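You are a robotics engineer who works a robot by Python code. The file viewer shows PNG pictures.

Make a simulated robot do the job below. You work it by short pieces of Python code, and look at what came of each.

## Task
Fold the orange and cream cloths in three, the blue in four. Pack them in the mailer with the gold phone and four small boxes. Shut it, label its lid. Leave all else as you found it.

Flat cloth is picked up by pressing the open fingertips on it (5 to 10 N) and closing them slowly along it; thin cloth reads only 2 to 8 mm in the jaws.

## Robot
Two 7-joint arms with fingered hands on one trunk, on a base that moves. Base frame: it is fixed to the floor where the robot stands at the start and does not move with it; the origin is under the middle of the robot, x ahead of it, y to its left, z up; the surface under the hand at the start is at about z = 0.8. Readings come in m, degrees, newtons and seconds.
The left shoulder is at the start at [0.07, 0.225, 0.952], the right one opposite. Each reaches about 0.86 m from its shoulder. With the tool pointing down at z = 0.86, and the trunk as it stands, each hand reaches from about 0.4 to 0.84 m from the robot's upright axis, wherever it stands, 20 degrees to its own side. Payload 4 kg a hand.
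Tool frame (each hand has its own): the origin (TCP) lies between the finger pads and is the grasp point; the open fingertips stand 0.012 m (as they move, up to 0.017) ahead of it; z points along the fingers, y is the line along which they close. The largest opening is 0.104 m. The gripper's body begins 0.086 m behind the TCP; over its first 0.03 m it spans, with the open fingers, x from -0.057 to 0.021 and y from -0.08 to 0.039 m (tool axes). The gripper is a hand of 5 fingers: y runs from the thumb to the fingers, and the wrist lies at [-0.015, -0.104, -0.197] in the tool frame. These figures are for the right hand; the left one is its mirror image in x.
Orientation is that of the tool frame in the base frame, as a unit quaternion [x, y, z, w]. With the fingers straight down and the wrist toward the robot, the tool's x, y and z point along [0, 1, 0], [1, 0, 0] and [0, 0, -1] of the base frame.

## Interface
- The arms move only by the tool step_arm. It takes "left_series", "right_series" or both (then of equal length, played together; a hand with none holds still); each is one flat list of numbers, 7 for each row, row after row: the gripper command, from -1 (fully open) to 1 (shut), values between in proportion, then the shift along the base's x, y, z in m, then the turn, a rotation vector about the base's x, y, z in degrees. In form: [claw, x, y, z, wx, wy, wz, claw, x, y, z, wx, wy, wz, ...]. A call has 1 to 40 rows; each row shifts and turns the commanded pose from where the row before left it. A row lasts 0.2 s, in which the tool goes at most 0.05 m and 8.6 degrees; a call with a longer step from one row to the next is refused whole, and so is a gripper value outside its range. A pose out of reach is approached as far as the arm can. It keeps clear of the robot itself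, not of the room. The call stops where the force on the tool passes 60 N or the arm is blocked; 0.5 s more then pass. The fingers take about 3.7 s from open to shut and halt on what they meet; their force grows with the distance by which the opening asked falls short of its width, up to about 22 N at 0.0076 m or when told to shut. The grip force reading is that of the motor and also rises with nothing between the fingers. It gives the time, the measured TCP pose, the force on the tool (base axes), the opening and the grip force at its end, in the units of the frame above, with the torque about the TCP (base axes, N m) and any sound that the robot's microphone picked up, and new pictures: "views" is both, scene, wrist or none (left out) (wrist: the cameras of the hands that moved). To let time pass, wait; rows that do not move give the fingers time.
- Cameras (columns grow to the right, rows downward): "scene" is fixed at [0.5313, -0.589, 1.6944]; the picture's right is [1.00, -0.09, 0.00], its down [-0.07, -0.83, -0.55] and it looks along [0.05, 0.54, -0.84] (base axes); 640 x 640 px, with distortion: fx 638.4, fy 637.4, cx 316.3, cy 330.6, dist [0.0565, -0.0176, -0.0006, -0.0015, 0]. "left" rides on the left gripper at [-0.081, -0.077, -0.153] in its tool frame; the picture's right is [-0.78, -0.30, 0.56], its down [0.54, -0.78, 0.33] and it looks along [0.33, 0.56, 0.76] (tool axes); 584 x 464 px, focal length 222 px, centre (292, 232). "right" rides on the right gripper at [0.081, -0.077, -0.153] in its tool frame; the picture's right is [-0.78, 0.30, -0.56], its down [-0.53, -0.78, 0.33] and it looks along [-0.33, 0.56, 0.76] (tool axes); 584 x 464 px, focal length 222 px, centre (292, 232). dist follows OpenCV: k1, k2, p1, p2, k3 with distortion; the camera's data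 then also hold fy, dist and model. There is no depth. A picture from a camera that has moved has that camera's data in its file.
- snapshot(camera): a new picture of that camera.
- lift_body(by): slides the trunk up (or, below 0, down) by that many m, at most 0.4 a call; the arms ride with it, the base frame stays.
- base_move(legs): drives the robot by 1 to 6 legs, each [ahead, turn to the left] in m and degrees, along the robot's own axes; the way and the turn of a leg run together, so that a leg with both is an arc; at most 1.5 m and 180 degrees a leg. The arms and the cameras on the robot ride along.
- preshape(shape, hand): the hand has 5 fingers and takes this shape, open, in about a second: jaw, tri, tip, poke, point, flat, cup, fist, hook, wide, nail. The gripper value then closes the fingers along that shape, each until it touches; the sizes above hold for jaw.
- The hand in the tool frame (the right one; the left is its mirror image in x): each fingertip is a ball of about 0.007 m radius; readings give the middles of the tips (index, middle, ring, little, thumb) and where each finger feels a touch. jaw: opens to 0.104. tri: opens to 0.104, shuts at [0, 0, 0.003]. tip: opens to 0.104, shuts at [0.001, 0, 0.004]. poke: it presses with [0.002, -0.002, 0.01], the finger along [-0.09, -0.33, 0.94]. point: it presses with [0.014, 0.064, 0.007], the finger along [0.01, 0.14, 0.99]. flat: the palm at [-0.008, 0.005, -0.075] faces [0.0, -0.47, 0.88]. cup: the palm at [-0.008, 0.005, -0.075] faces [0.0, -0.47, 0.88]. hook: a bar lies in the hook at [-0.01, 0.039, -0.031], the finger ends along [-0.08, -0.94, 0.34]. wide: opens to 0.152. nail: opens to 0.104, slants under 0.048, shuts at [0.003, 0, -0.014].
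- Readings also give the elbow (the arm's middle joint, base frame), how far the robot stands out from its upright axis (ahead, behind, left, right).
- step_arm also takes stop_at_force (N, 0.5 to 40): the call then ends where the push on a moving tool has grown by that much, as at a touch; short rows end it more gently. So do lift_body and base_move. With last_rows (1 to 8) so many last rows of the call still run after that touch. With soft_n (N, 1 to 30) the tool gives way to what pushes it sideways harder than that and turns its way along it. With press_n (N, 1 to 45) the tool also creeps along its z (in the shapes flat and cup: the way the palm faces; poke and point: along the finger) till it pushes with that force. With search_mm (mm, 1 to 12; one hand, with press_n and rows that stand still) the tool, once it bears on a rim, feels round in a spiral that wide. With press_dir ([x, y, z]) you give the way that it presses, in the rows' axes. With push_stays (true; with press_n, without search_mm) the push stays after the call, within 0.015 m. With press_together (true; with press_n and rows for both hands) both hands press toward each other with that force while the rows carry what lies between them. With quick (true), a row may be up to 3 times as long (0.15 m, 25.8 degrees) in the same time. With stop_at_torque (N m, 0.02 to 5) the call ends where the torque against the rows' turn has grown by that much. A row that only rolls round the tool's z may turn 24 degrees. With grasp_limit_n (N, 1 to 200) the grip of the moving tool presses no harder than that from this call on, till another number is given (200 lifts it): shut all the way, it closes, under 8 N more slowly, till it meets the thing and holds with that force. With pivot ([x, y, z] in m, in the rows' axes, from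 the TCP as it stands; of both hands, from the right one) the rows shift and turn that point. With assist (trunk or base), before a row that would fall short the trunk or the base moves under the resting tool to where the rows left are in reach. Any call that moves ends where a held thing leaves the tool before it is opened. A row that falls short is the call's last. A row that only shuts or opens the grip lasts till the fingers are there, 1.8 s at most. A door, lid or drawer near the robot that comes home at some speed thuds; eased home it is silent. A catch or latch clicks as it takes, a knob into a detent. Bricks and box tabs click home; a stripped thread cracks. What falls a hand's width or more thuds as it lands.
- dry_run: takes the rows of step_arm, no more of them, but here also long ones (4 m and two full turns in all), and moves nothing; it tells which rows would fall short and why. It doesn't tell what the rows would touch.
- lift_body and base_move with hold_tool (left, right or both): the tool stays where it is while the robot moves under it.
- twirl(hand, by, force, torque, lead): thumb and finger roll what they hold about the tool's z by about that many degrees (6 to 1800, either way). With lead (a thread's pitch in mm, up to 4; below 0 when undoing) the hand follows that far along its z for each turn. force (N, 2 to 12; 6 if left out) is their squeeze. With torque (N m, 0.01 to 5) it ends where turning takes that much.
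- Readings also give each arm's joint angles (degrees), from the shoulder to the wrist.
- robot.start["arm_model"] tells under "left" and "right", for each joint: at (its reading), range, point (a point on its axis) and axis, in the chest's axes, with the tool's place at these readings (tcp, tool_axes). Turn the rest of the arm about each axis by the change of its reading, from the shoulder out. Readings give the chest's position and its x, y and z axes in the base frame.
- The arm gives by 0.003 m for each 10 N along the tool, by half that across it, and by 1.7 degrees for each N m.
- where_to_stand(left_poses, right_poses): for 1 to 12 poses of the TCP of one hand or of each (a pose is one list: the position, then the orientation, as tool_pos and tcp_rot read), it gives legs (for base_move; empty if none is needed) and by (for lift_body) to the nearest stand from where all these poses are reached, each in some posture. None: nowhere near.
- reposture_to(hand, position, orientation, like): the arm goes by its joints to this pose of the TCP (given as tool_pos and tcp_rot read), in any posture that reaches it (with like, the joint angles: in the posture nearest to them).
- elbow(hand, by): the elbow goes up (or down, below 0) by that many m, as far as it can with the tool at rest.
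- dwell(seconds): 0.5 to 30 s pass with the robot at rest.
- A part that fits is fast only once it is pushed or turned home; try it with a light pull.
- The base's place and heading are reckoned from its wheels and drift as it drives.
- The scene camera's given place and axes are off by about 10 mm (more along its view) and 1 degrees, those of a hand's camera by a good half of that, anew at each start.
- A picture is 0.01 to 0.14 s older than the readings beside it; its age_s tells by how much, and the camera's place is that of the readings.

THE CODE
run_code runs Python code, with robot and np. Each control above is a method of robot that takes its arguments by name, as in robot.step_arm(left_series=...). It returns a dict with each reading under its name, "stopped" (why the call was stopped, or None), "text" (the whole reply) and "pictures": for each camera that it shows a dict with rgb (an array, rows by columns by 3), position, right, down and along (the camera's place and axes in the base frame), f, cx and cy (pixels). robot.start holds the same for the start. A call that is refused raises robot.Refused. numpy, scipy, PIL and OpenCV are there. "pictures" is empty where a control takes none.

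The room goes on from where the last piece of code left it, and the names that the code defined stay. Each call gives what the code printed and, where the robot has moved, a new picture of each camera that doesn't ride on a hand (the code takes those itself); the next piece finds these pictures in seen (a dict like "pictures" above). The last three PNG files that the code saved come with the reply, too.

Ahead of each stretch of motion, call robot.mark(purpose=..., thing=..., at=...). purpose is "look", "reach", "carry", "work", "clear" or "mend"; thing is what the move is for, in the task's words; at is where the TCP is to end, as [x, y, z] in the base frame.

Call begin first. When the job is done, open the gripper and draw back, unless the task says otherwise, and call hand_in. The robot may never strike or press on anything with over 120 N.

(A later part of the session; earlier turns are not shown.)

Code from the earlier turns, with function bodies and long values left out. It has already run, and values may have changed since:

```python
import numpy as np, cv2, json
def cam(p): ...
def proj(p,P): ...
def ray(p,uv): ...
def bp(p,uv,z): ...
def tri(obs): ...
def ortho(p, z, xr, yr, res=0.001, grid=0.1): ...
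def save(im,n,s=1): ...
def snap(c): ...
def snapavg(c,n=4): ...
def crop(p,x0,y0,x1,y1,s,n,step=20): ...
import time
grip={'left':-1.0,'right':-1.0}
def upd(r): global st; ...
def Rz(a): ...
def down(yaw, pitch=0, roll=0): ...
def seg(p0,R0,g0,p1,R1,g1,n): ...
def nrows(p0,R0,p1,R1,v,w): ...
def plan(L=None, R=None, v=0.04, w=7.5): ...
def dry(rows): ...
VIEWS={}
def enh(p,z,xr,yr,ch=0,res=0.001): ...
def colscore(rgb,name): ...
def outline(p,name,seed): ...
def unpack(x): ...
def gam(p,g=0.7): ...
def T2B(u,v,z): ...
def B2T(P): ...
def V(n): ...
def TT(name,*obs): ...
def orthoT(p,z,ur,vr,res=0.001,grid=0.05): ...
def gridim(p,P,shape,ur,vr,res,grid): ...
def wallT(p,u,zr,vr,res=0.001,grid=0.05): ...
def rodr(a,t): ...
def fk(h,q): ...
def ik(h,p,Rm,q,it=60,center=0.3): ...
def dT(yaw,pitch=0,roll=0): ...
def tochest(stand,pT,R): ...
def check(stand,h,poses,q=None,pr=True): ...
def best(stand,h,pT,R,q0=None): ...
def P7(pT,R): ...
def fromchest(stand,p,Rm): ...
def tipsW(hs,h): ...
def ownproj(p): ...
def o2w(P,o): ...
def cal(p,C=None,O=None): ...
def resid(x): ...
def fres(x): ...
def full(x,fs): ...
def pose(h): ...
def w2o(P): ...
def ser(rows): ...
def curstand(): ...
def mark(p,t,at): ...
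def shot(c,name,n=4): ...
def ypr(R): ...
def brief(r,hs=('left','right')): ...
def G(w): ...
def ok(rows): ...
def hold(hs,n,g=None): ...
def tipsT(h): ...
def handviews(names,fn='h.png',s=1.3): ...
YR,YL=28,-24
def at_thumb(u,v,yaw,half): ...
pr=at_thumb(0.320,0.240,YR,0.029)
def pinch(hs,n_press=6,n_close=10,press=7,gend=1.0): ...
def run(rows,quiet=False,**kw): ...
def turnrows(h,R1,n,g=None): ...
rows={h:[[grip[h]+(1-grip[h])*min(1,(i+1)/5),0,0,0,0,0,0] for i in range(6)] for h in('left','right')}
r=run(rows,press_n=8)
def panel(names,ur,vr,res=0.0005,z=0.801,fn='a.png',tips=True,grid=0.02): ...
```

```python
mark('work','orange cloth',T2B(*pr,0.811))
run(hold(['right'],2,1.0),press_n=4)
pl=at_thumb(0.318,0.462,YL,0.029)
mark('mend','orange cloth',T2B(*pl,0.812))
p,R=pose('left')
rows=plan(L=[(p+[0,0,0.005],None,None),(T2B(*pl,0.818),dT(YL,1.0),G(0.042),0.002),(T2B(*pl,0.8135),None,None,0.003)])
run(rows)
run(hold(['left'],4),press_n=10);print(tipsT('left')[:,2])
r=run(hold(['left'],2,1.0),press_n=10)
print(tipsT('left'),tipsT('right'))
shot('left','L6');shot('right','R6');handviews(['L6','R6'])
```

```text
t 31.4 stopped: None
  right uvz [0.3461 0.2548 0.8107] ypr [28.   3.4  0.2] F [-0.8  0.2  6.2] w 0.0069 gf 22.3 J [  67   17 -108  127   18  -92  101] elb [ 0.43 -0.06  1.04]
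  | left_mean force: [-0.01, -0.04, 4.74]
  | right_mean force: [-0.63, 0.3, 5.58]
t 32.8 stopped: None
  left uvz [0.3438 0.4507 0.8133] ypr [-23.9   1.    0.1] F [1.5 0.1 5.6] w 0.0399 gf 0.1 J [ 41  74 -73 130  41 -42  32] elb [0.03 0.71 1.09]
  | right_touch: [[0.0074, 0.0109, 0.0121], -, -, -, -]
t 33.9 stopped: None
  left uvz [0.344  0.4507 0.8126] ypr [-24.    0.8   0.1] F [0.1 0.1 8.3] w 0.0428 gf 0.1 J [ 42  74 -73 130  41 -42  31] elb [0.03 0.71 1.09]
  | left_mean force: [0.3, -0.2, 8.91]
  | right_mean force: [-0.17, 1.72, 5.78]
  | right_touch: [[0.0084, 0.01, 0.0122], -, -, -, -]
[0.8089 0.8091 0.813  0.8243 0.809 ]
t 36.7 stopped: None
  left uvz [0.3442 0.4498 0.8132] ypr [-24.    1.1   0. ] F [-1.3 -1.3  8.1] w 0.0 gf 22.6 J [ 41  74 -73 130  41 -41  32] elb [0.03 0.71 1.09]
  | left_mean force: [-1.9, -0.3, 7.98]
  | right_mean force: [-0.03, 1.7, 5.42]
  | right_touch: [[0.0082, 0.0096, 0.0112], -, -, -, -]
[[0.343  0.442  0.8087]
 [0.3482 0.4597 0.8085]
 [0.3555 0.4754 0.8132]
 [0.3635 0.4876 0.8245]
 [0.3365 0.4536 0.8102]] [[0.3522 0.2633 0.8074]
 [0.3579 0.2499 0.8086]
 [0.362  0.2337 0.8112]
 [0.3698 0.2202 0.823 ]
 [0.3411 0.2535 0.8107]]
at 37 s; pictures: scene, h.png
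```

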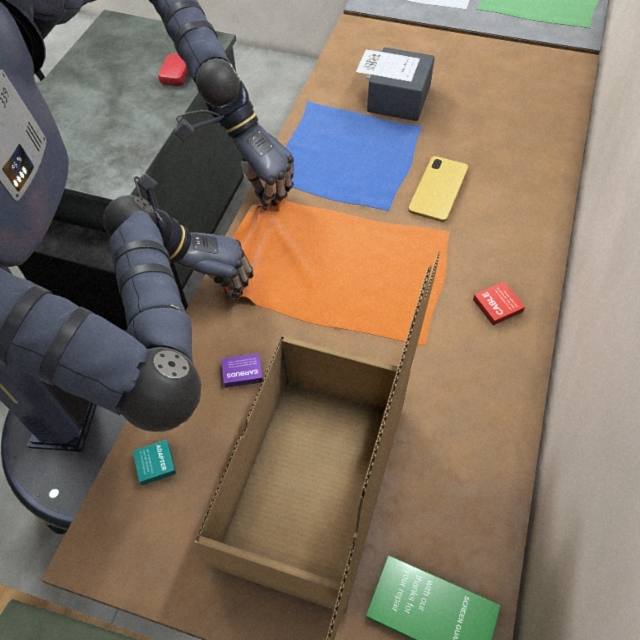

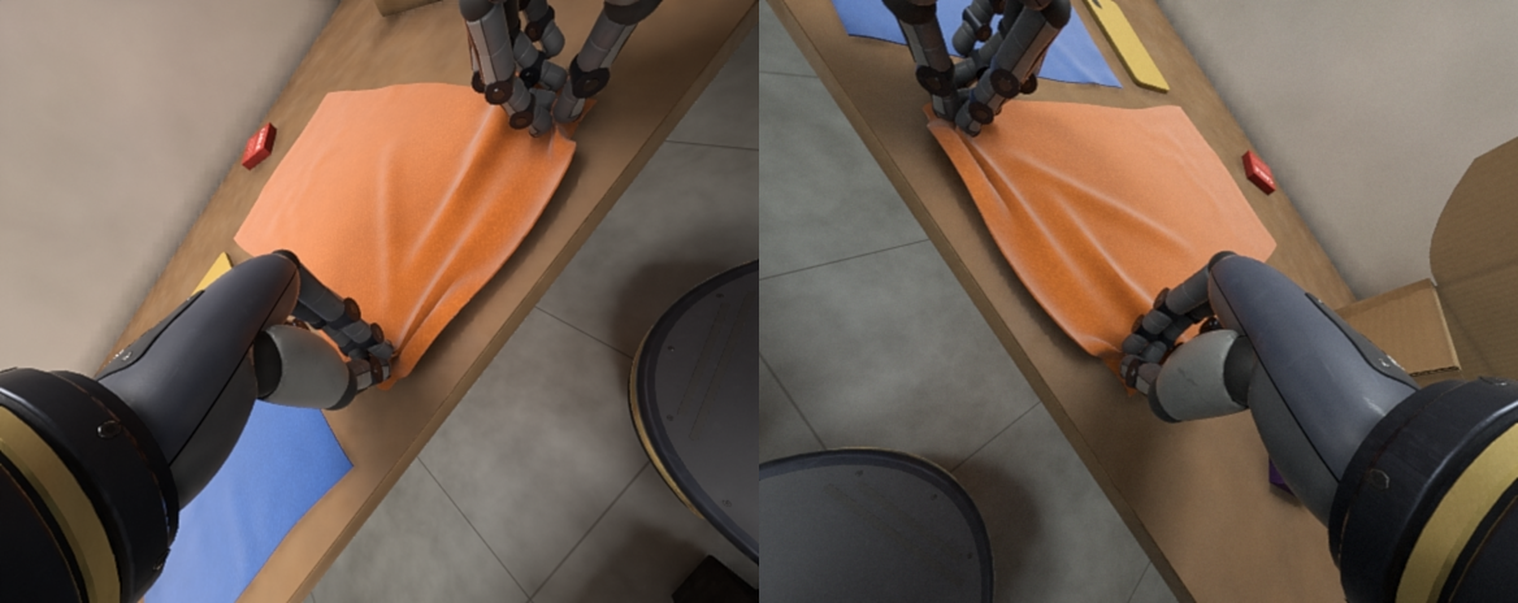

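```python
mark('work','orange cloth',T2B(0.42,0.258,0.96))
rows=plan(L=[(T2B(0.348,0.447,0.83),None,1.0,0.01),(T2B(0.42,0.442,0.96),dT(-15),1.0)],R=[(T2B(0.349,0.257,0.83),None,1.0,0.01),(T2B(0.42,0.258,0.96),dT(22),1.0)],v=0.02)
if ok(rows): run(rows)
shot('left','L7');shot('right','R7');handviews(['L7','R7']);shot('scene','S7');
```

```text
t 39.3 stopped: None
  left uvz [0.421  0.443  0.9557] ypr [-15.1  -0.    0.3] F [ 0.7 -0.4 -1.6] w 0.0 gf 22.6 J [ 62  63 -61 128  62 -69  35] elb [0.1 0.7 1.1]
  right uvz [0.42   0.2574 0.957 ] ypr [21.9 -0.6 -0.1] F [-0.7  0.2 -0.7] w 0.0043 gf 22.0 J [ 83  21 -86 125  48 -97  91] elb [ 0.45 -0.08  1.13]
at 39 s; pictures: scene, h.png
```

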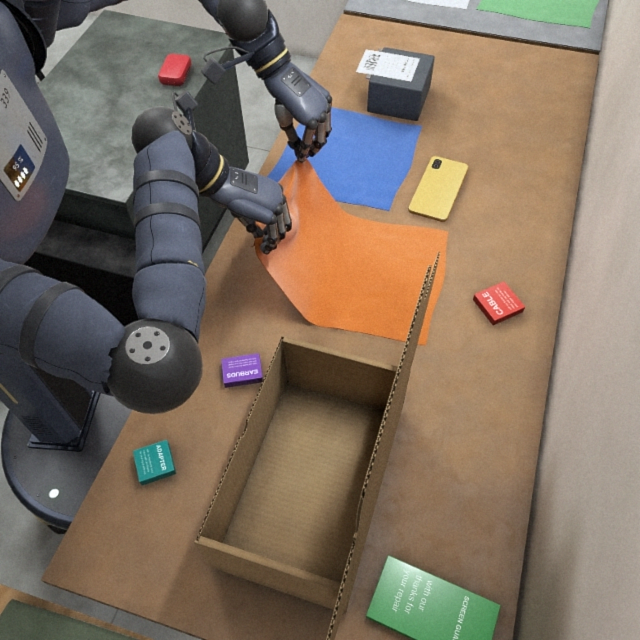

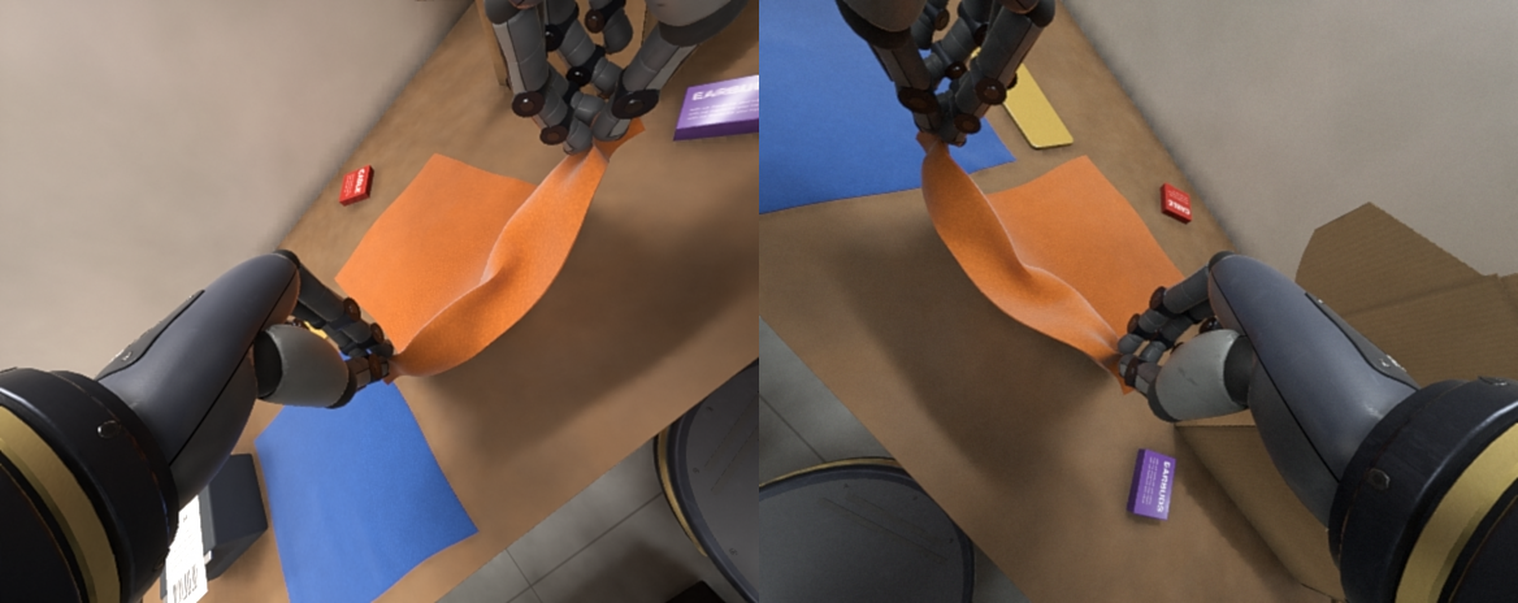

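```python
save(np.hstack([orthoT(V(n),0.8,(0.28,0.76),(0.15,0.55),0.0008) for n in('S7','L7','R7')]),'a.png')
crop(VIEWS['S7'],230,130,470,360,4,'b.png')
```

```text
at 39 s; pictures: a.png, b.png
```

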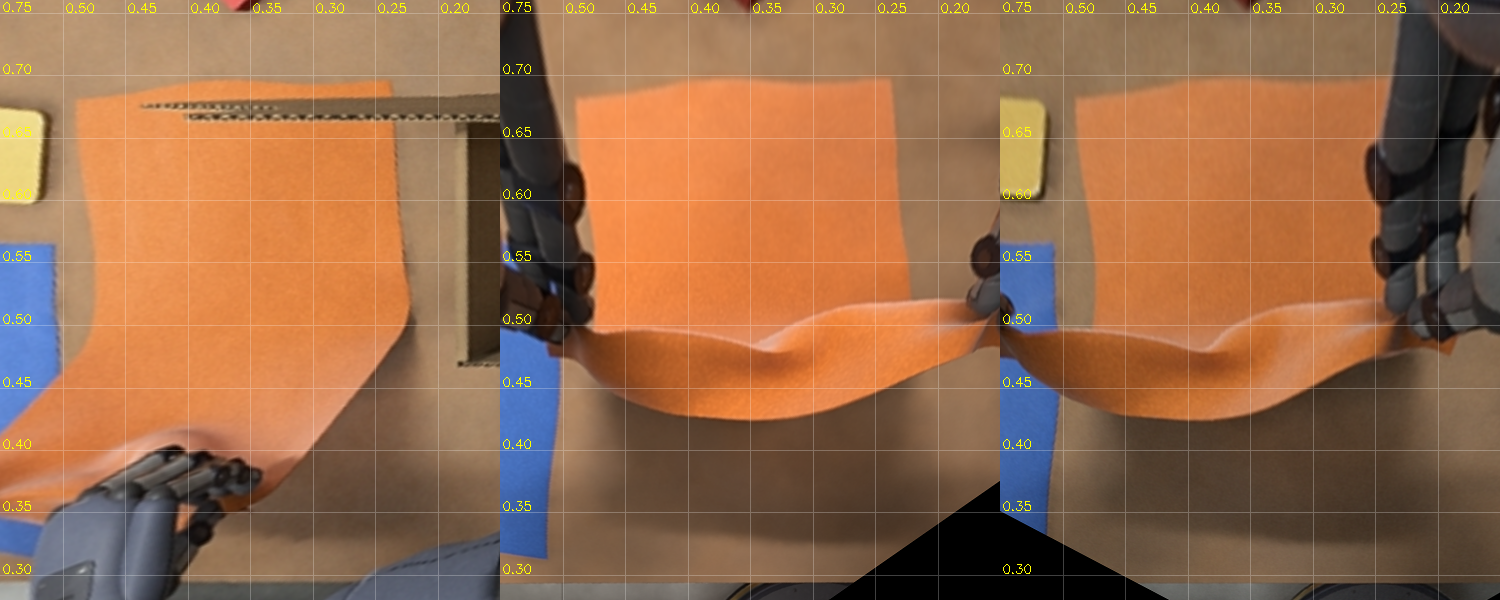

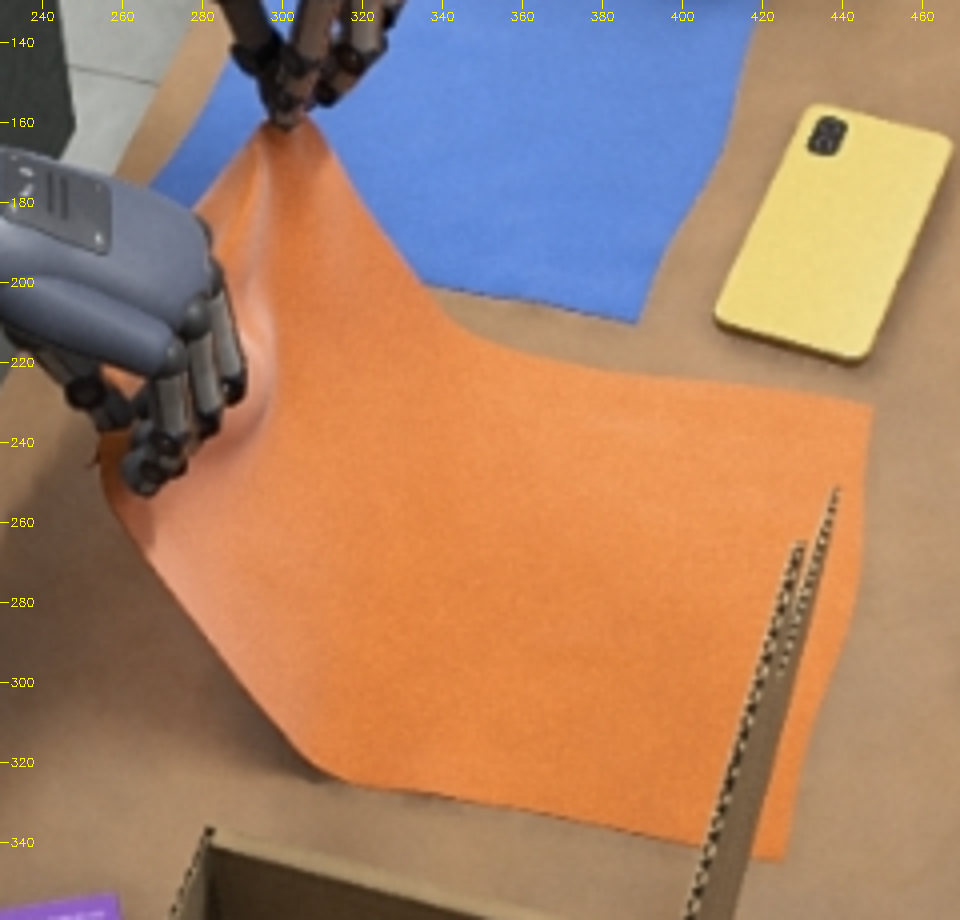

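```python
from scipy.optimize import minimize
class Strip:
    def __init__(s,L,lb,mu,p0,ds=0.006,clamp=True):
        s.n=int(round(L/ds));s.ds=L/s.n;s.lb=lb;s.mu=mu;s.th=np.zeros(s.n);s.p=np.array(p0,float);s.x=s.pos(s.th,s.p);s.N=np.ones(s.n);s.clamp=clamp
    def pos(s,th,p): return p+np.cumsum(np.c_[np.cos(th),np.sin(th)],0)*s.ds
    def step(s,p,th0=-np.pi/2*0.6):
        p=np.array(p,float);x0=s.x[:,0].copy();ds=s.ds;B=s.lb**3;k=1/0.0004;eps=2e-4
        for it in range(2):
            N=s.N
            def f(th):
                x=s.pos(th,p);pen=np.minimum(x[:,1],0);d=x[:,0]-x0;q=np.sqrt(d*d+eps*eps);dt=np.diff(th)
                E=ds*(x[:,1].sum()+0.5*k*(pen**2).sum()+s.mu*(N*q).sum())+0.5*B/ds*((dt**2).sum()+0.3*(th[0]-th0)**2)
                gx=ds*s.mu*N*d/q;gz=ds*(1+k*pen)
                Gx=np.cumsum(gx[::-1])[::-1];Gz=np.cumsum(gz[::-1])[::-1]
                g=ds*(-np.sin(th)*Gx+np.cos(th)*Gz);g[1:]+=B/ds*dt;g[:-1]-=B/ds*dt;g[0]+=0.3*B/ds*(th[0]-th0)
                return E*1e4,g*1e4
            s.th=minimize(f,s.th,jac=True,method='BFGS',options=dict(maxiter=250,gtol=1e-3)).x
            x=s.pos(s.th,p);s.N=np.clip(-k*x[:,1],0,4)
        s.p=p;s.x=x
    def go(s,p,step=0.006):
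        p=np.array(p,float);n=max(1,int(np.linalg.norm(p-s.p)/step));a=s.p.copy()
        for i in range(n): s.step(a+(p-a)*(i+1)/n)
def drawstrip(ss,fn='a.png'):
    im=np.full((520,1000,3),255,np.uint8)
    for i,x in enumerate(ss):
        c=[(255,0,0),(0,150,0),(0,0,255),(200,120,0),(150,0,150),(0,0,0)][i%6]
        cv2.polylines(im,[np.c_[(x[:,0]-0.25)*2000,500-x[:,1]*2000].astype(np.int32)],False,c,1)
    for u in np.arange(0.3,0.75,0.05): cv2.putText(im,f'{u:.2f}',(int((u-0.25)*2000)-15,515),0,0.4,(0,0,0),1)
    return im
import copy
t0=time.time();ims=[]
for lb,mu in((0.012,0.7),(0.02,0.7)):
    s=Strip(0.358,lb,mu,(0.335,0.002));ss=[]
    for p in[(0.42,0.146),(0.40,0.215),(0.47,0.215),(0.61,0.09),(0.60,0.085),(0.52,0.004)]:
        s.go(p);ss.append(np.vstack([s.p,s.x]))
        print(lb,p,'far',s.x[-1,0].round(3),'min',s.x[:,0].min().round(3),'max',s.x[:-15,0].max().round(3))
    ims.append(drawstrip(ss))
save(np.vstack(ims),'a.png');print(time.time()-t0)
```

```text
0.012 (0.42, 0.146) far 0.692 min 0.422 max 0.603
0.012 (0.4, 0.215) far 0.622 min 0.401 max 0.533
0.012 (0.47, 0.215) far 0.622 min 0.47 max 0.532
0.012 (0.61, 0.09) far 0.622 min 0.477 max 0.61
0.012 (0.6, 0.085) far 0.622 min 0.477 max 0.605
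0.012 (0.52, 0.004) far 0.622 min 0.477 max 0.597
0.02 (0.42, 0.146) far 0.692 min 0.422 max 0.603
0.02 (0.4, 0.215) far 0.623 min 0.402 max 0.534
0.02 (0.47, 0.215) far 0.623 min 0.466 max 0.533
0.02 (0.61, 0.09) far 0.623 min 0.482 max 0.612
0.02 (0.6, 0.085) far 0.623 min 0.482 max 0.609
0.02 (0.52, 0.004) far 0.623 min 0.482 max 0.595
2.796311140060425
at 39 s; pictures: a.png
```

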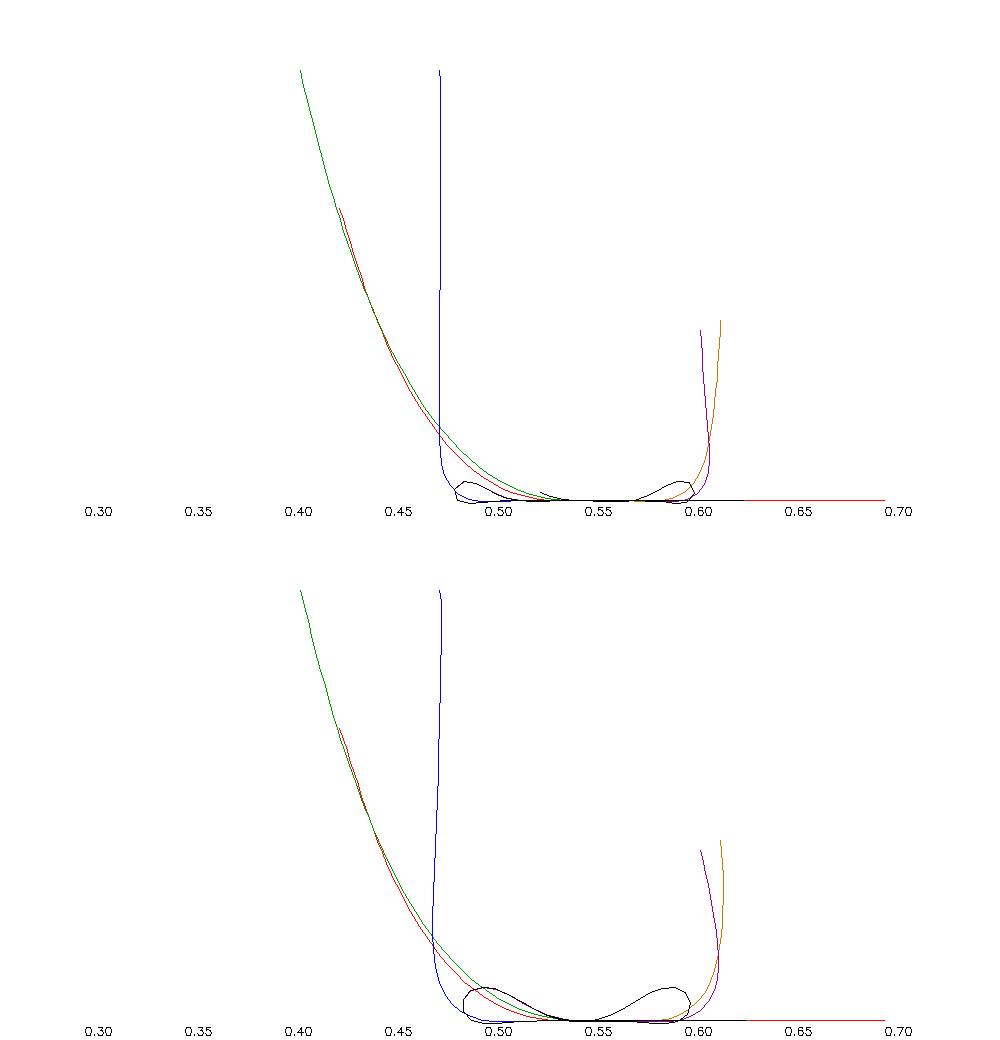

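```python
for lb in(0.012,0.018):
    s=Strip(0.358,lb,0.7,(0.335,0.002))
    for p in[(0.42,0.146),(0.37,0.215),(0.465,0.222),(0.608,0.085),(0.505,0.004)]:
        s.go(p)
        print(lb,p,'far',s.x[-1,0].round(3),'min',s.x[:,0].min().round(3),'max',s.x[:-15,0].max().round(3))
mark('work','orange cloth',T2B(0.372,0.256,1.026))
rows=plan(L=[(T2B(0.372,0.450,1.028),dT(-15,-5),1.0)],R=[(T2B(0.372,0.256,1.028),dT(20,-5),1.0)],v=0.015)
if ok(rows): run(rows)
shot('left','L7');shot('right','R7');handviews(['L7','R7']);shot('scene','S7');
save(np.hstack([orthoT(V(n),0.8,(0.28,0.76),(0.15,0.55),0.0008) for n in('S7','L7','R7')]),'a.png')
```

```text
0.012 (0.42, 0.146) far 0.692 min 0.422 max 0.603
0.012 (0.37, 0.215) far 0.593 min 0.371 max 0.503
0.012 (0.465, 0.222) far 0.592 min 0.451 max 0.502
0.012 (0.608, 0.085) far 0.592 min 0.46 max 0.608
0.012 (0.505, 0.004) far 0.592 min 0.46 max 0.587
0.018 (0.42, 0.146) far 0.692 min 0.422 max 0.603
0.018 (0.37, 0.215) far 0.593 min 0.372 max 0.504
0.018 (0.465, 0.222) far 0.593 min 0.448 max 0.503
0.018 (0.608, 0.085) far 0.593 min 0.459 max 0.608
0.018 (0.505, 0.004) far 0.593 min 0.459 max 0.582
t 41.2 stopped: None
  left uvz [0.372  0.4499 1.0277] ypr [-15.   -5.1  -0.5] F [ 1.5 -0.8 -0.4] w 0.0 gf 22.0 J [ 72  67 -56 132  79 -81  35] elb [0.09 0.71 1.14]
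  right uvz [0.372  0.2556 1.0275] ypr [20.1 -4.7 -0.1] F [-0.5 -0.4 -0.9] w 0.0043 gf 22.1 J [ 99  17 -85 127  70 -98 101] elb [ 0.45 -0.06  1.22]
at 42 s; pictures: scene, h.png, a.png
```

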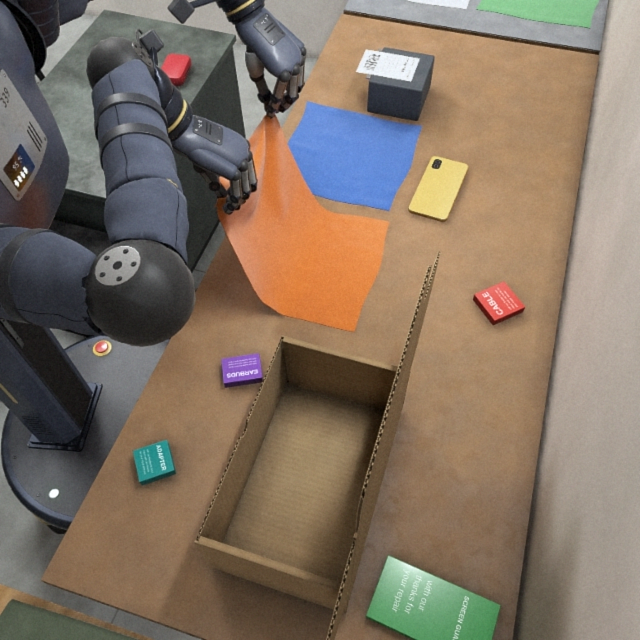

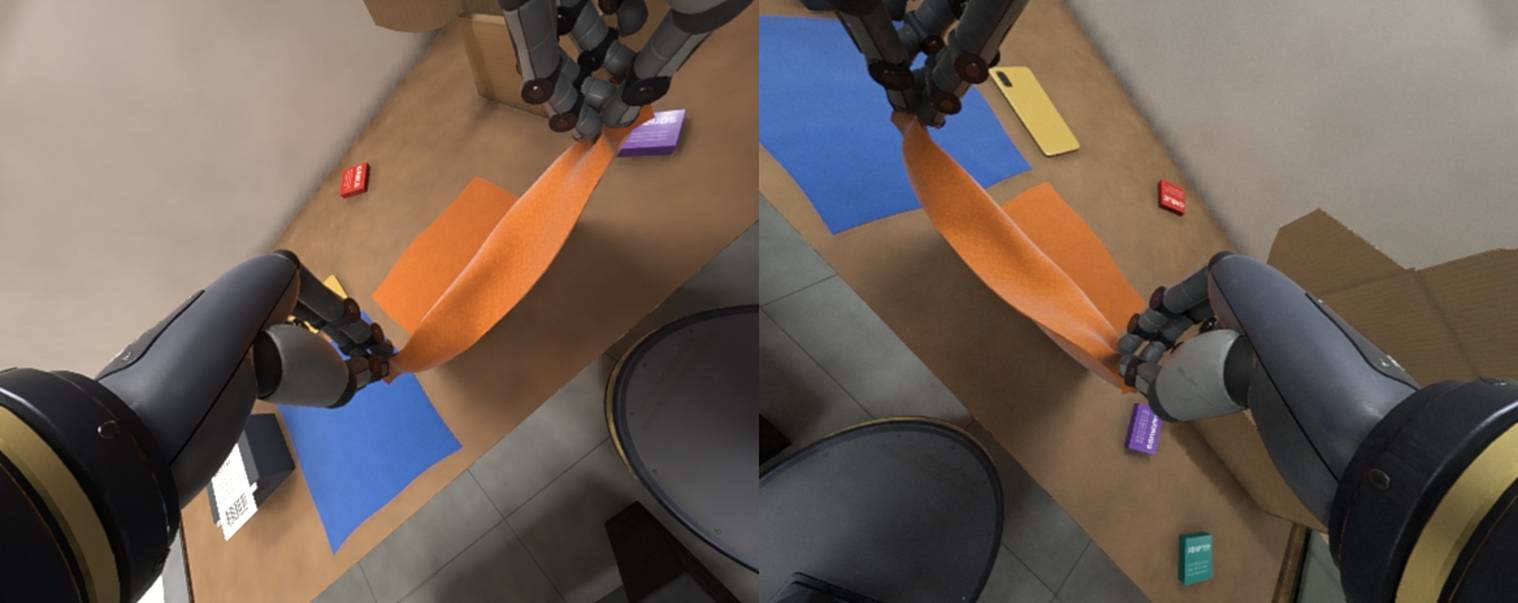

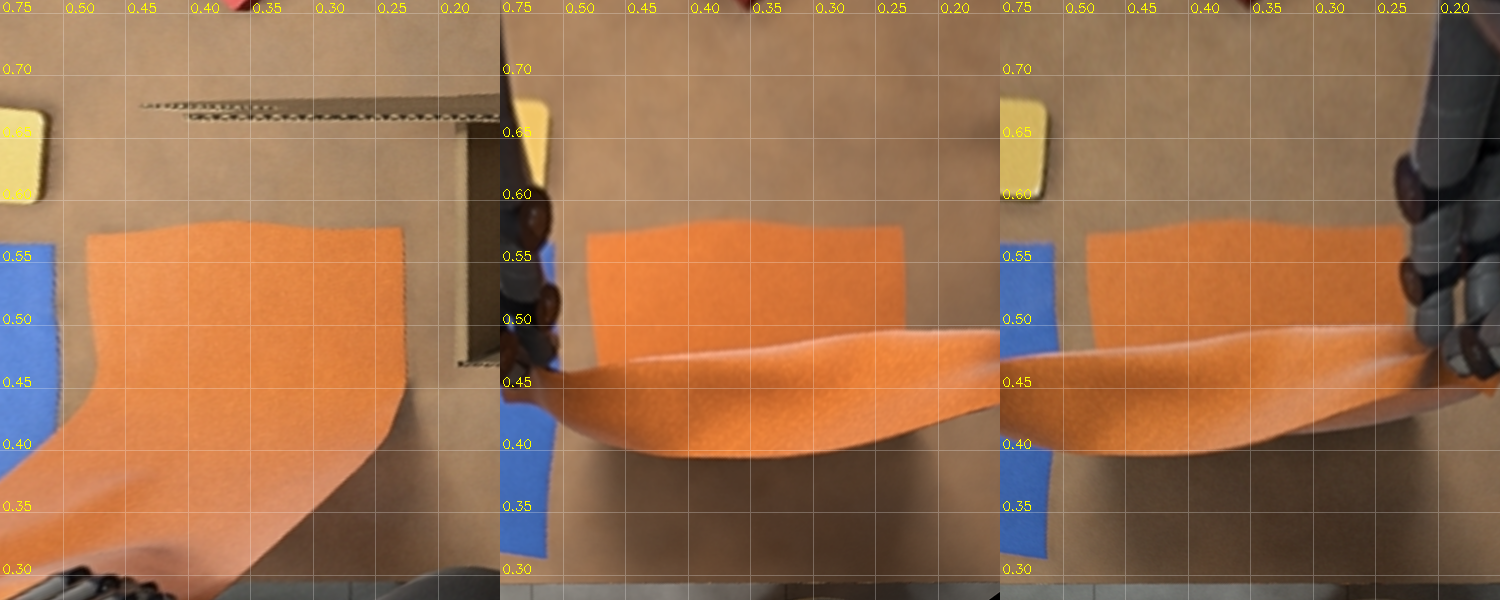

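```python
for L_,mu in((0.358,0.4),(0.346,0.7)):
    s=Strip(L_,0.014,mu,(0.335,0.002))
    for p in[(0.42,0.146),(0.372,0.217),(0.452,0.216),(0.594,0.081),(0.495,0.004)]:
        s.go(p)
        print(L_,p,'far',s.x[-1,0].round(3),'min',s.x[:,0].min().round(3),'max',s.x[:-15,0].max().round(3))
def both(pts,vl,vr,Rl,Rr,g=1.0,sp=0.015):
    return plan(L=[(T2B(u,vl,0.811+h),Rl,g) for u,h in pts],R=[(T2B(u,vr,0.811+h),Rr,g) for u,h in pts],v=sp)
mark('work','orange cloth',T2B(0.594,0.255,0.893))
rows=both([(0.452,0.216),(0.594,0.082)],0.451,0.256,dT(-15,-5),dT(20,-5))
if ok(rows): run(rows)
shot('left','L8');shot('right','R8');handviews(['L8','R8']);shot('scene','S8');
save(np.hstack([orthoT(V(n),0.804,(0.36,0.70),(0.17,0.53),0.0007) for n in('S8','L8','R8')]),'a.png')
```

```text
0.358 (0.42, 0.146) far 0.691 min 0.422 max 0.602
0.358 (0.372, 0.217) far 0.58 min 0.373 max 0.49
0.358 (0.452, 0.216) far 0.579 min 0.432 max 0.49
0.358 (0.594, 0.081) far 0.579 min 0.446 max 0.594
0.358 (0.495, 0.004) far 0.579 min 0.446 max 0.574
0.346 (0.42, 0.146) far 0.68 min 0.422 max 0.591
0.346 (0.372, 0.217) far 0.577 min 0.373 max 0.488
0.346 (0.452, 0.216) far 0.577 min 0.44 max 0.487
0.346 (0.594, 0.081) far 0.577 min 0.449 max 0.594
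0.346 (0.495, 0.004) far 0.577 min 0.449 max 0.572
t 46.3 stopped: None
  left uvz [0.5938 0.4518 0.8928] ypr [-15.1  -5.    0.2] F [-0.3 -0.5  0.3] w 0.0 gf 21.9 J [ 67  37 -67  83  63 -65  15] elb [0.23 0.62 1.07]
  right uvz [0.5943 0.257  0.8924] ypr [20.1 -4.9 -0.2] F [-0.7  0.6  0.9] w 0.0043 gf 22.0 J [ 85  22 -95  90  55 -69  69] elb [ 0.45 -0.09  1.14]
at 46 s; pictures: scene, h.png, a.png
```

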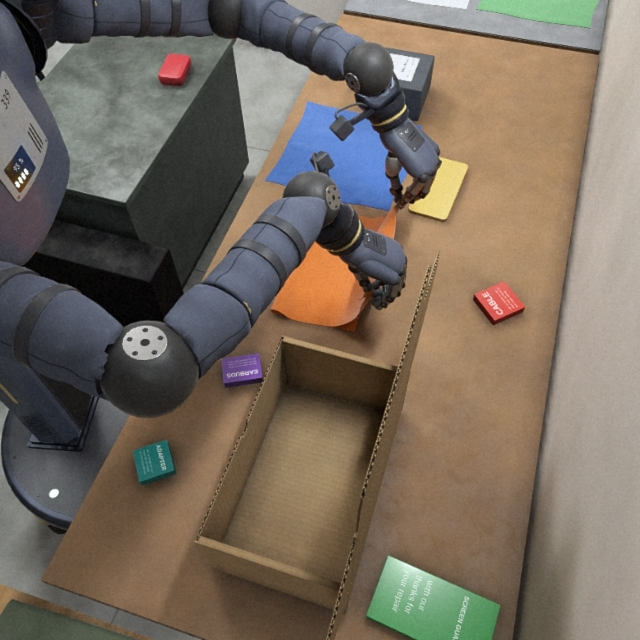

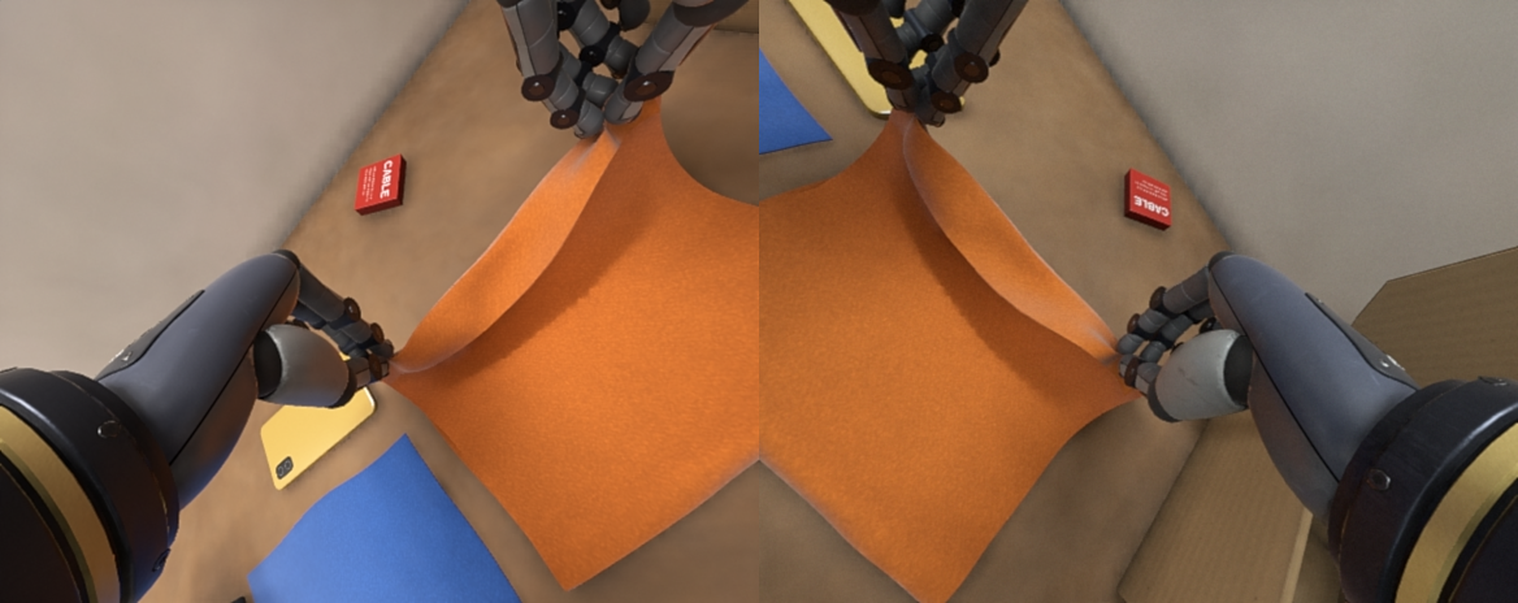

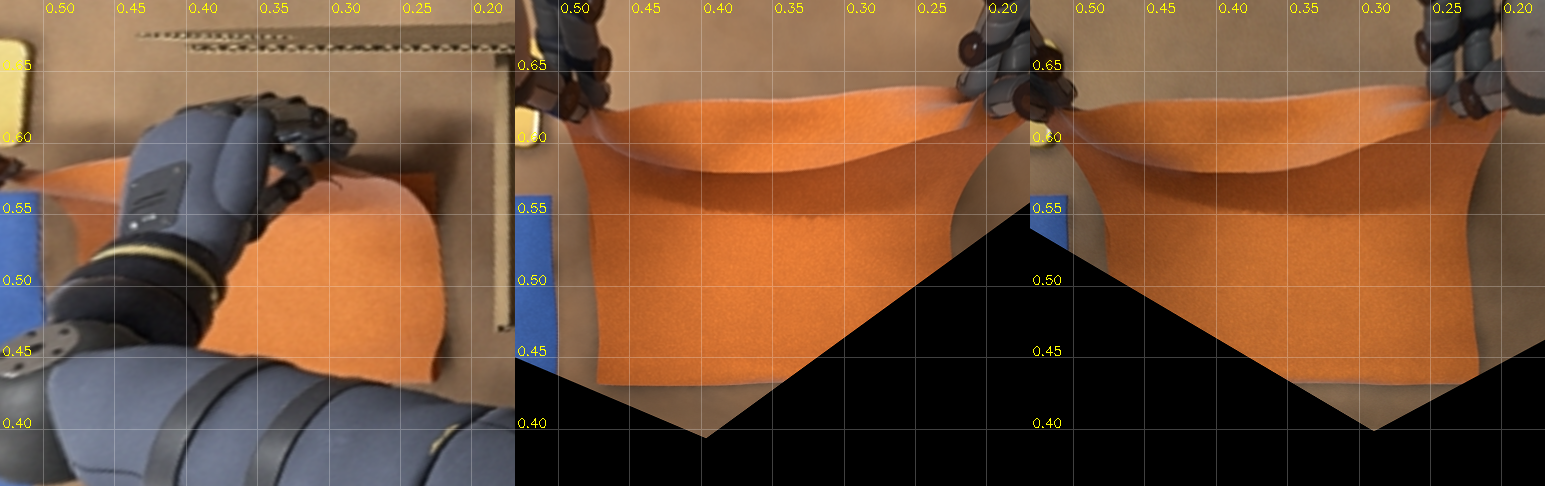

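```python
hist=[(0.42,0.146),(0.372,0.217),(0.452,0.216),(0.594,0.081)]
for L_,mu,lb in((0.366,0.3,0.016),(0.375,0.2,0.016),(0.36,0.35,0.022),(0.37,0.25,0.02)):
    s=Strip(L_,lb,mu,(0.69-L_,0.002));o=[]
    for p in hist: s.go(p);o.append((s.x[-1,0].round(3),s.x[:,0].min().round(3)))
    print(L_,mu,lb,o[1],o[3])
    for extra in([(0.592,0.115)],[(0.59,0.125)]):
        s2=copy.deepcopy(s);o=[]
        for p in extra+[(0.594,0.098),(0.56,0.08),(0.48,0.004)]: s2.go(p);o.append((float(s2.x[:,0].min().round(3)),float(s2.x[:-15,0].max().round(3))))
        print('   ',extra,o)
```

```text
0.366 0.3 0.016 (np.float64(0.583), np.float64(0.373)) (np.float64(0.583), np.float64(0.444))
    [(0.592, 0.115)] [(0.452, 0.592), (0.452, 0.595), (0.452, 0.592), (0.452, 0.572)]
    [(0.59, 0.125)] [(0.455, 0.59), (0.455, 0.597), (0.455, 0.597), (0.455, 0.576)]
0.375 0.2 0.016 (np.float64(0.584), np.float64(0.373)) (np.float64(0.584), np.float64(0.441))
    [(0.592, 0.115)] [(0.449, 0.592), (0.449, 0.595), (0.448, 0.593), (0.448, 0.572)]
    [(0.59, 0.125)] [(0.453, 0.59), (0.453, 0.599), (0.453, 0.599), (0.453, 0.577)]
0.36 0.35 0.022 (np.float64(0.581), np.float64(0.373)) (np.float64(0.581), np.float64(0.449))
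    [(0.592, 0.115)] [(0.456, 0.592), (0.456, 0.596), (0.456, 0.594), (0.455, 0.57)]
    [(0.59, 0.125)] [(0.461, 0.59), (0.461, 0.601), (0.46, 0.599), (0.46, 0.574)]
0.37 0.25 0.02 (np.float64(0.584), np.float64(0.373)) (np.float64(0.585), np.float64(0.445))
    [(0.592, 0.115)] [(0.453, 0.592), (0.453, 0.596), (0.453, 0.594), (0.452, 0.572)]
    [(0.59, 0.125)] [(0.457, 0.59), (0.457, 0.6), (0.457, 0.6), (0.457, 0.575)]
at 46 s; pictures: none, as the robot has not moved
```

```python
mark('work','orange cloth',T2B(0.59,0.255,0.933))
rows=both([(0.59,0.122)],0.452,0.257,dT(-15,-5),dT(20,-5),sp=0.012)
if ok(rows): run(rows)
shot('left','L8');shot('right','R8');shot('scene','S8');
save(np.hstack([orthoT(V(n),0.804,(0.36,0.70),(0.17,0.53),0.0007) for n in('S8','L8','R8')]),'a.png')
```

```text
t 47.5 stopped: None
  left uvz [0.5901 0.4514 0.9332] ypr [-15.1  -5.    0.2] F [ 0.6 -0.5 -0.3] w 0.0 gf 21.7 J [ 70  37 -65  85  65 -70  16] elb [0.24 0.62 1.09]
  right uvz [0.5901 0.2564 0.933 ] ypr [19.8 -5.3  0.1] F [ 0.6 -0.1 -1.6] w 0.0043 gf 22.1 J [ 88  23 -92  92  59 -73  68] elb [ 0.45 -0.09  1.16]
at 48 s; pictures: scene, a.png
```

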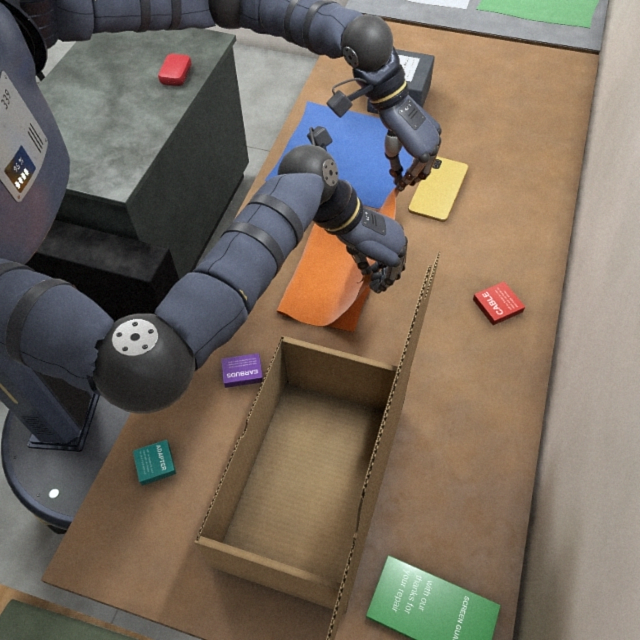

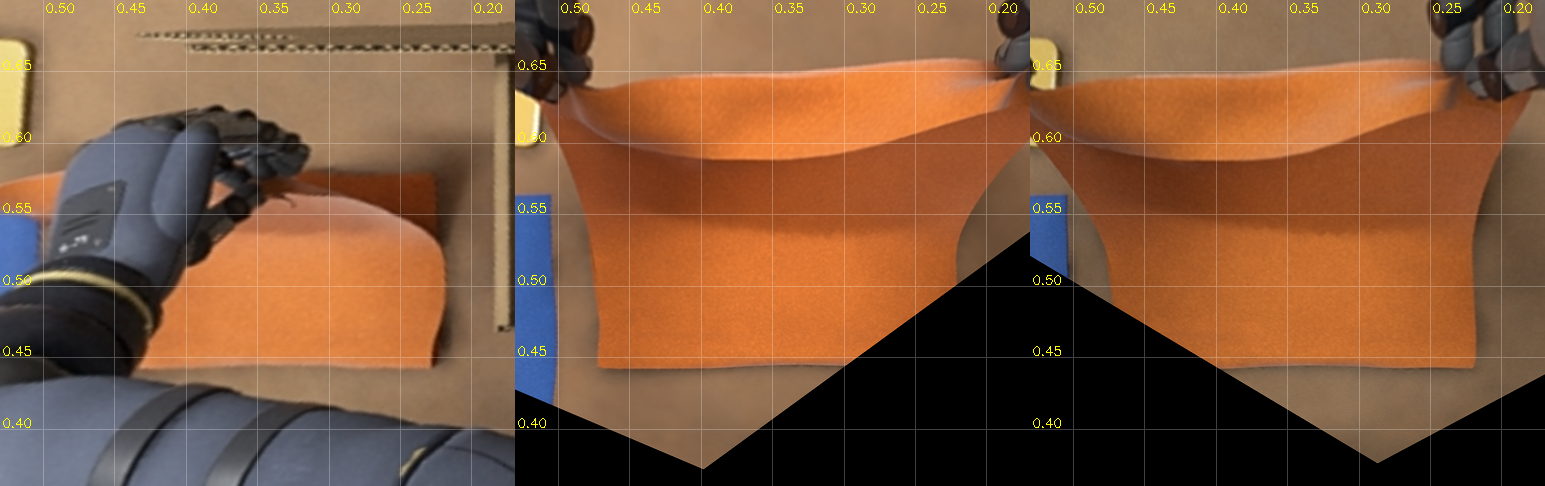

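```python
mark('work','orange cloth',T2B(0.482,0.255,0.825))
rows=both([(0.598,0.092),(0.56,0.076),(0.51,0.042),(0.484,0.016)],0.452,0.256,dT(-15,-5),dT(20,-5),sp=0.012)
if ok(rows): run(rows)
shot('left','L9');shot('right','R9');shot('scene','S9');handviews(['L9','R9'])
save(np.hstack([orthoT(V(n),0.808,(0.36,0.70),(0.17,0.53),0.0007) for n in('S9','L9','R9')]),'a.png')
```

```text
t 51.5 stopped: None
  left uvz [0.4841 0.4514 0.8268] ypr [-14.7  -4.8  -0.2] F [0.9 0.2 1.3] w 0.0 gf 21.8 J [ 54  51 -68 106  53 -59  27] elb [0.15 0.66 1.05]
  right uvz [0.4836 0.2562 0.8271] ypr [19.8 -5.3  0.1] F [1.4 1.5 1.6] w 0.0043 gf 21.9 J [  77   22 -101  107   41  -76   88] elb [ 0.44 -0.09  1.1 ]
at 52 s; pictures: scene, h.png, a.png
```

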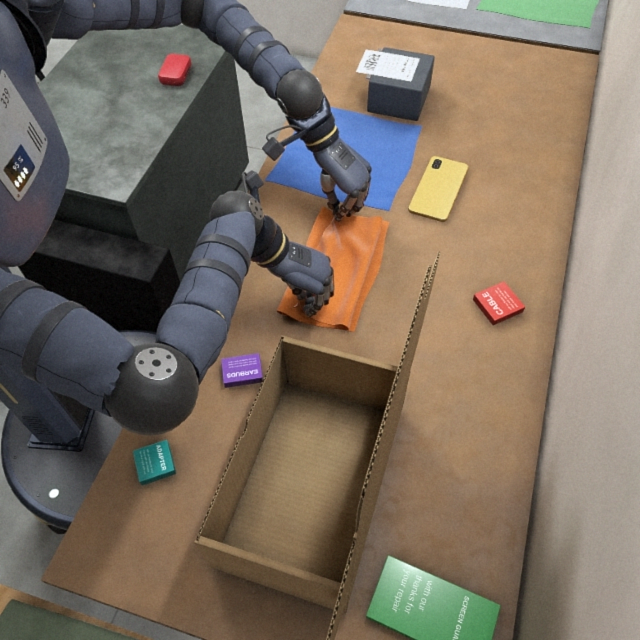

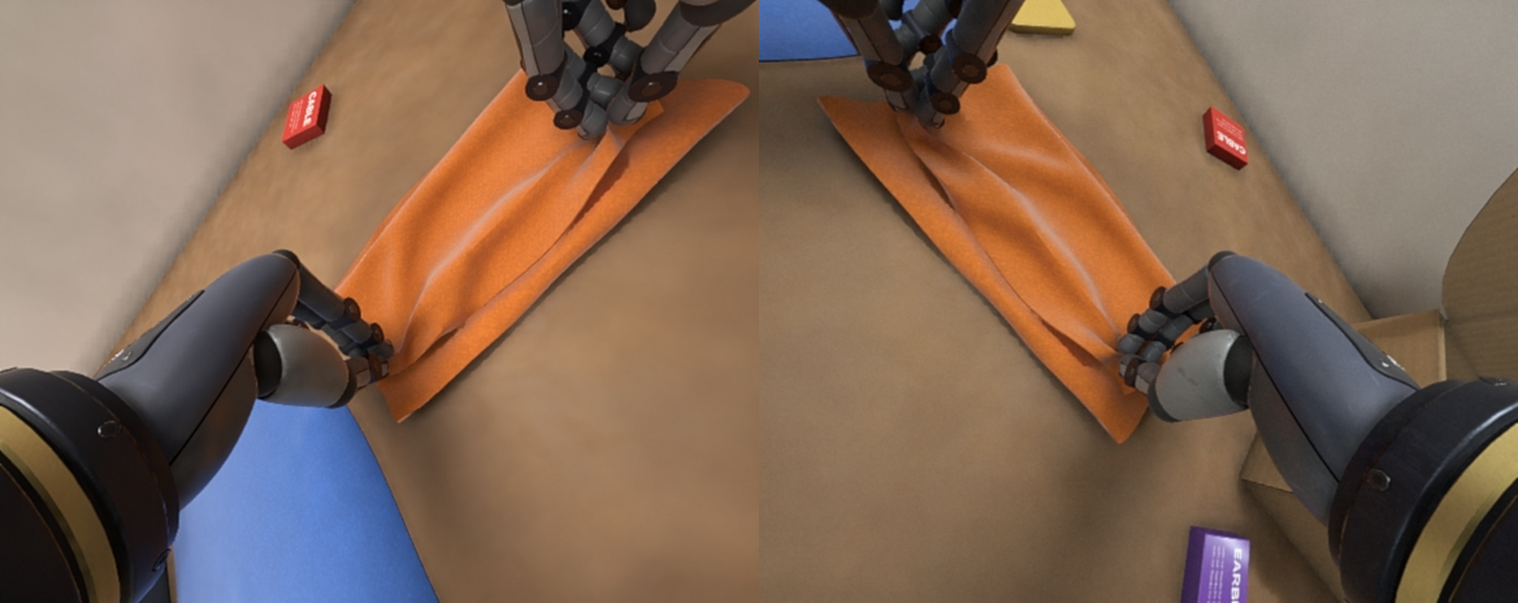

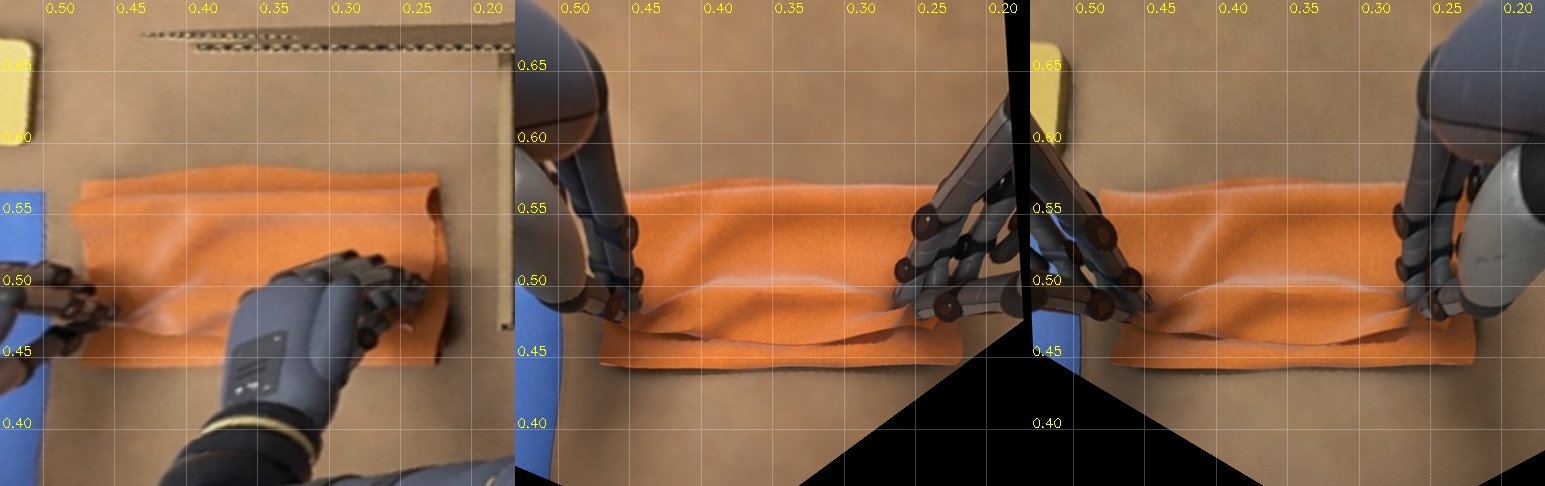

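```python
mark('clear','orange cloth',T2B(0.47,0.27,0.93))
rows=plan(L=[(T2B(0.481,0.452,0.823),dT(-15,0),1.0)],R=[(T2B(0.481,0.256,0.823),dT(20,0),1.0)])
r2={'left':[[G(0.04),*T2B(-0.0025,0.0006,0),0,0,0] for i in range(6)],'right':[[G(0.04),*T2B(-0.0025,-0.0008,0),0,0,0] for i in range(6)]}
for h in rows: rows[h]+=r2[h]+[[G(0.04),0,0,0.01,0,0,0],[G(0.04),0,0,0.025,0,0,0],[G(0.04),0,0,0.035,0,0,0],[G(0.04),0,0,0.035,0,0,0]]
run(rows)
shot('left','L9');shot('right','R9');shot('scene','S9');handviews(['L9','R9'])
save(np.hstack([orthoT(V(n),0.808,(0.36,0.70),(0.17,0.53),0.0007) for n in('S9','L9','R9')]),'a.png')
```

```text
t 54.3 stopped: None
  left uvz [0.4656 0.4563 0.9276] ypr [-15.2   0.2  -0.1] F [ 1.  -0.3 -0.9] w 0.0388 gf 0.1 J [ 61  59 -63 118  60 -64  29] elb [0.12 0.69 1.09]
  right uvz [0.4661 0.2512 0.928 ] ypr [20.   0.4 -0.1] F [ 0.6 -0.5 -0.2] w 0.0421 gf 0.2 J [ 85  24 -94 119  46 -86  91] elb [ 0.45 -0.1   1.14]
at 54 s; pictures: scene, h.png, a.png
```

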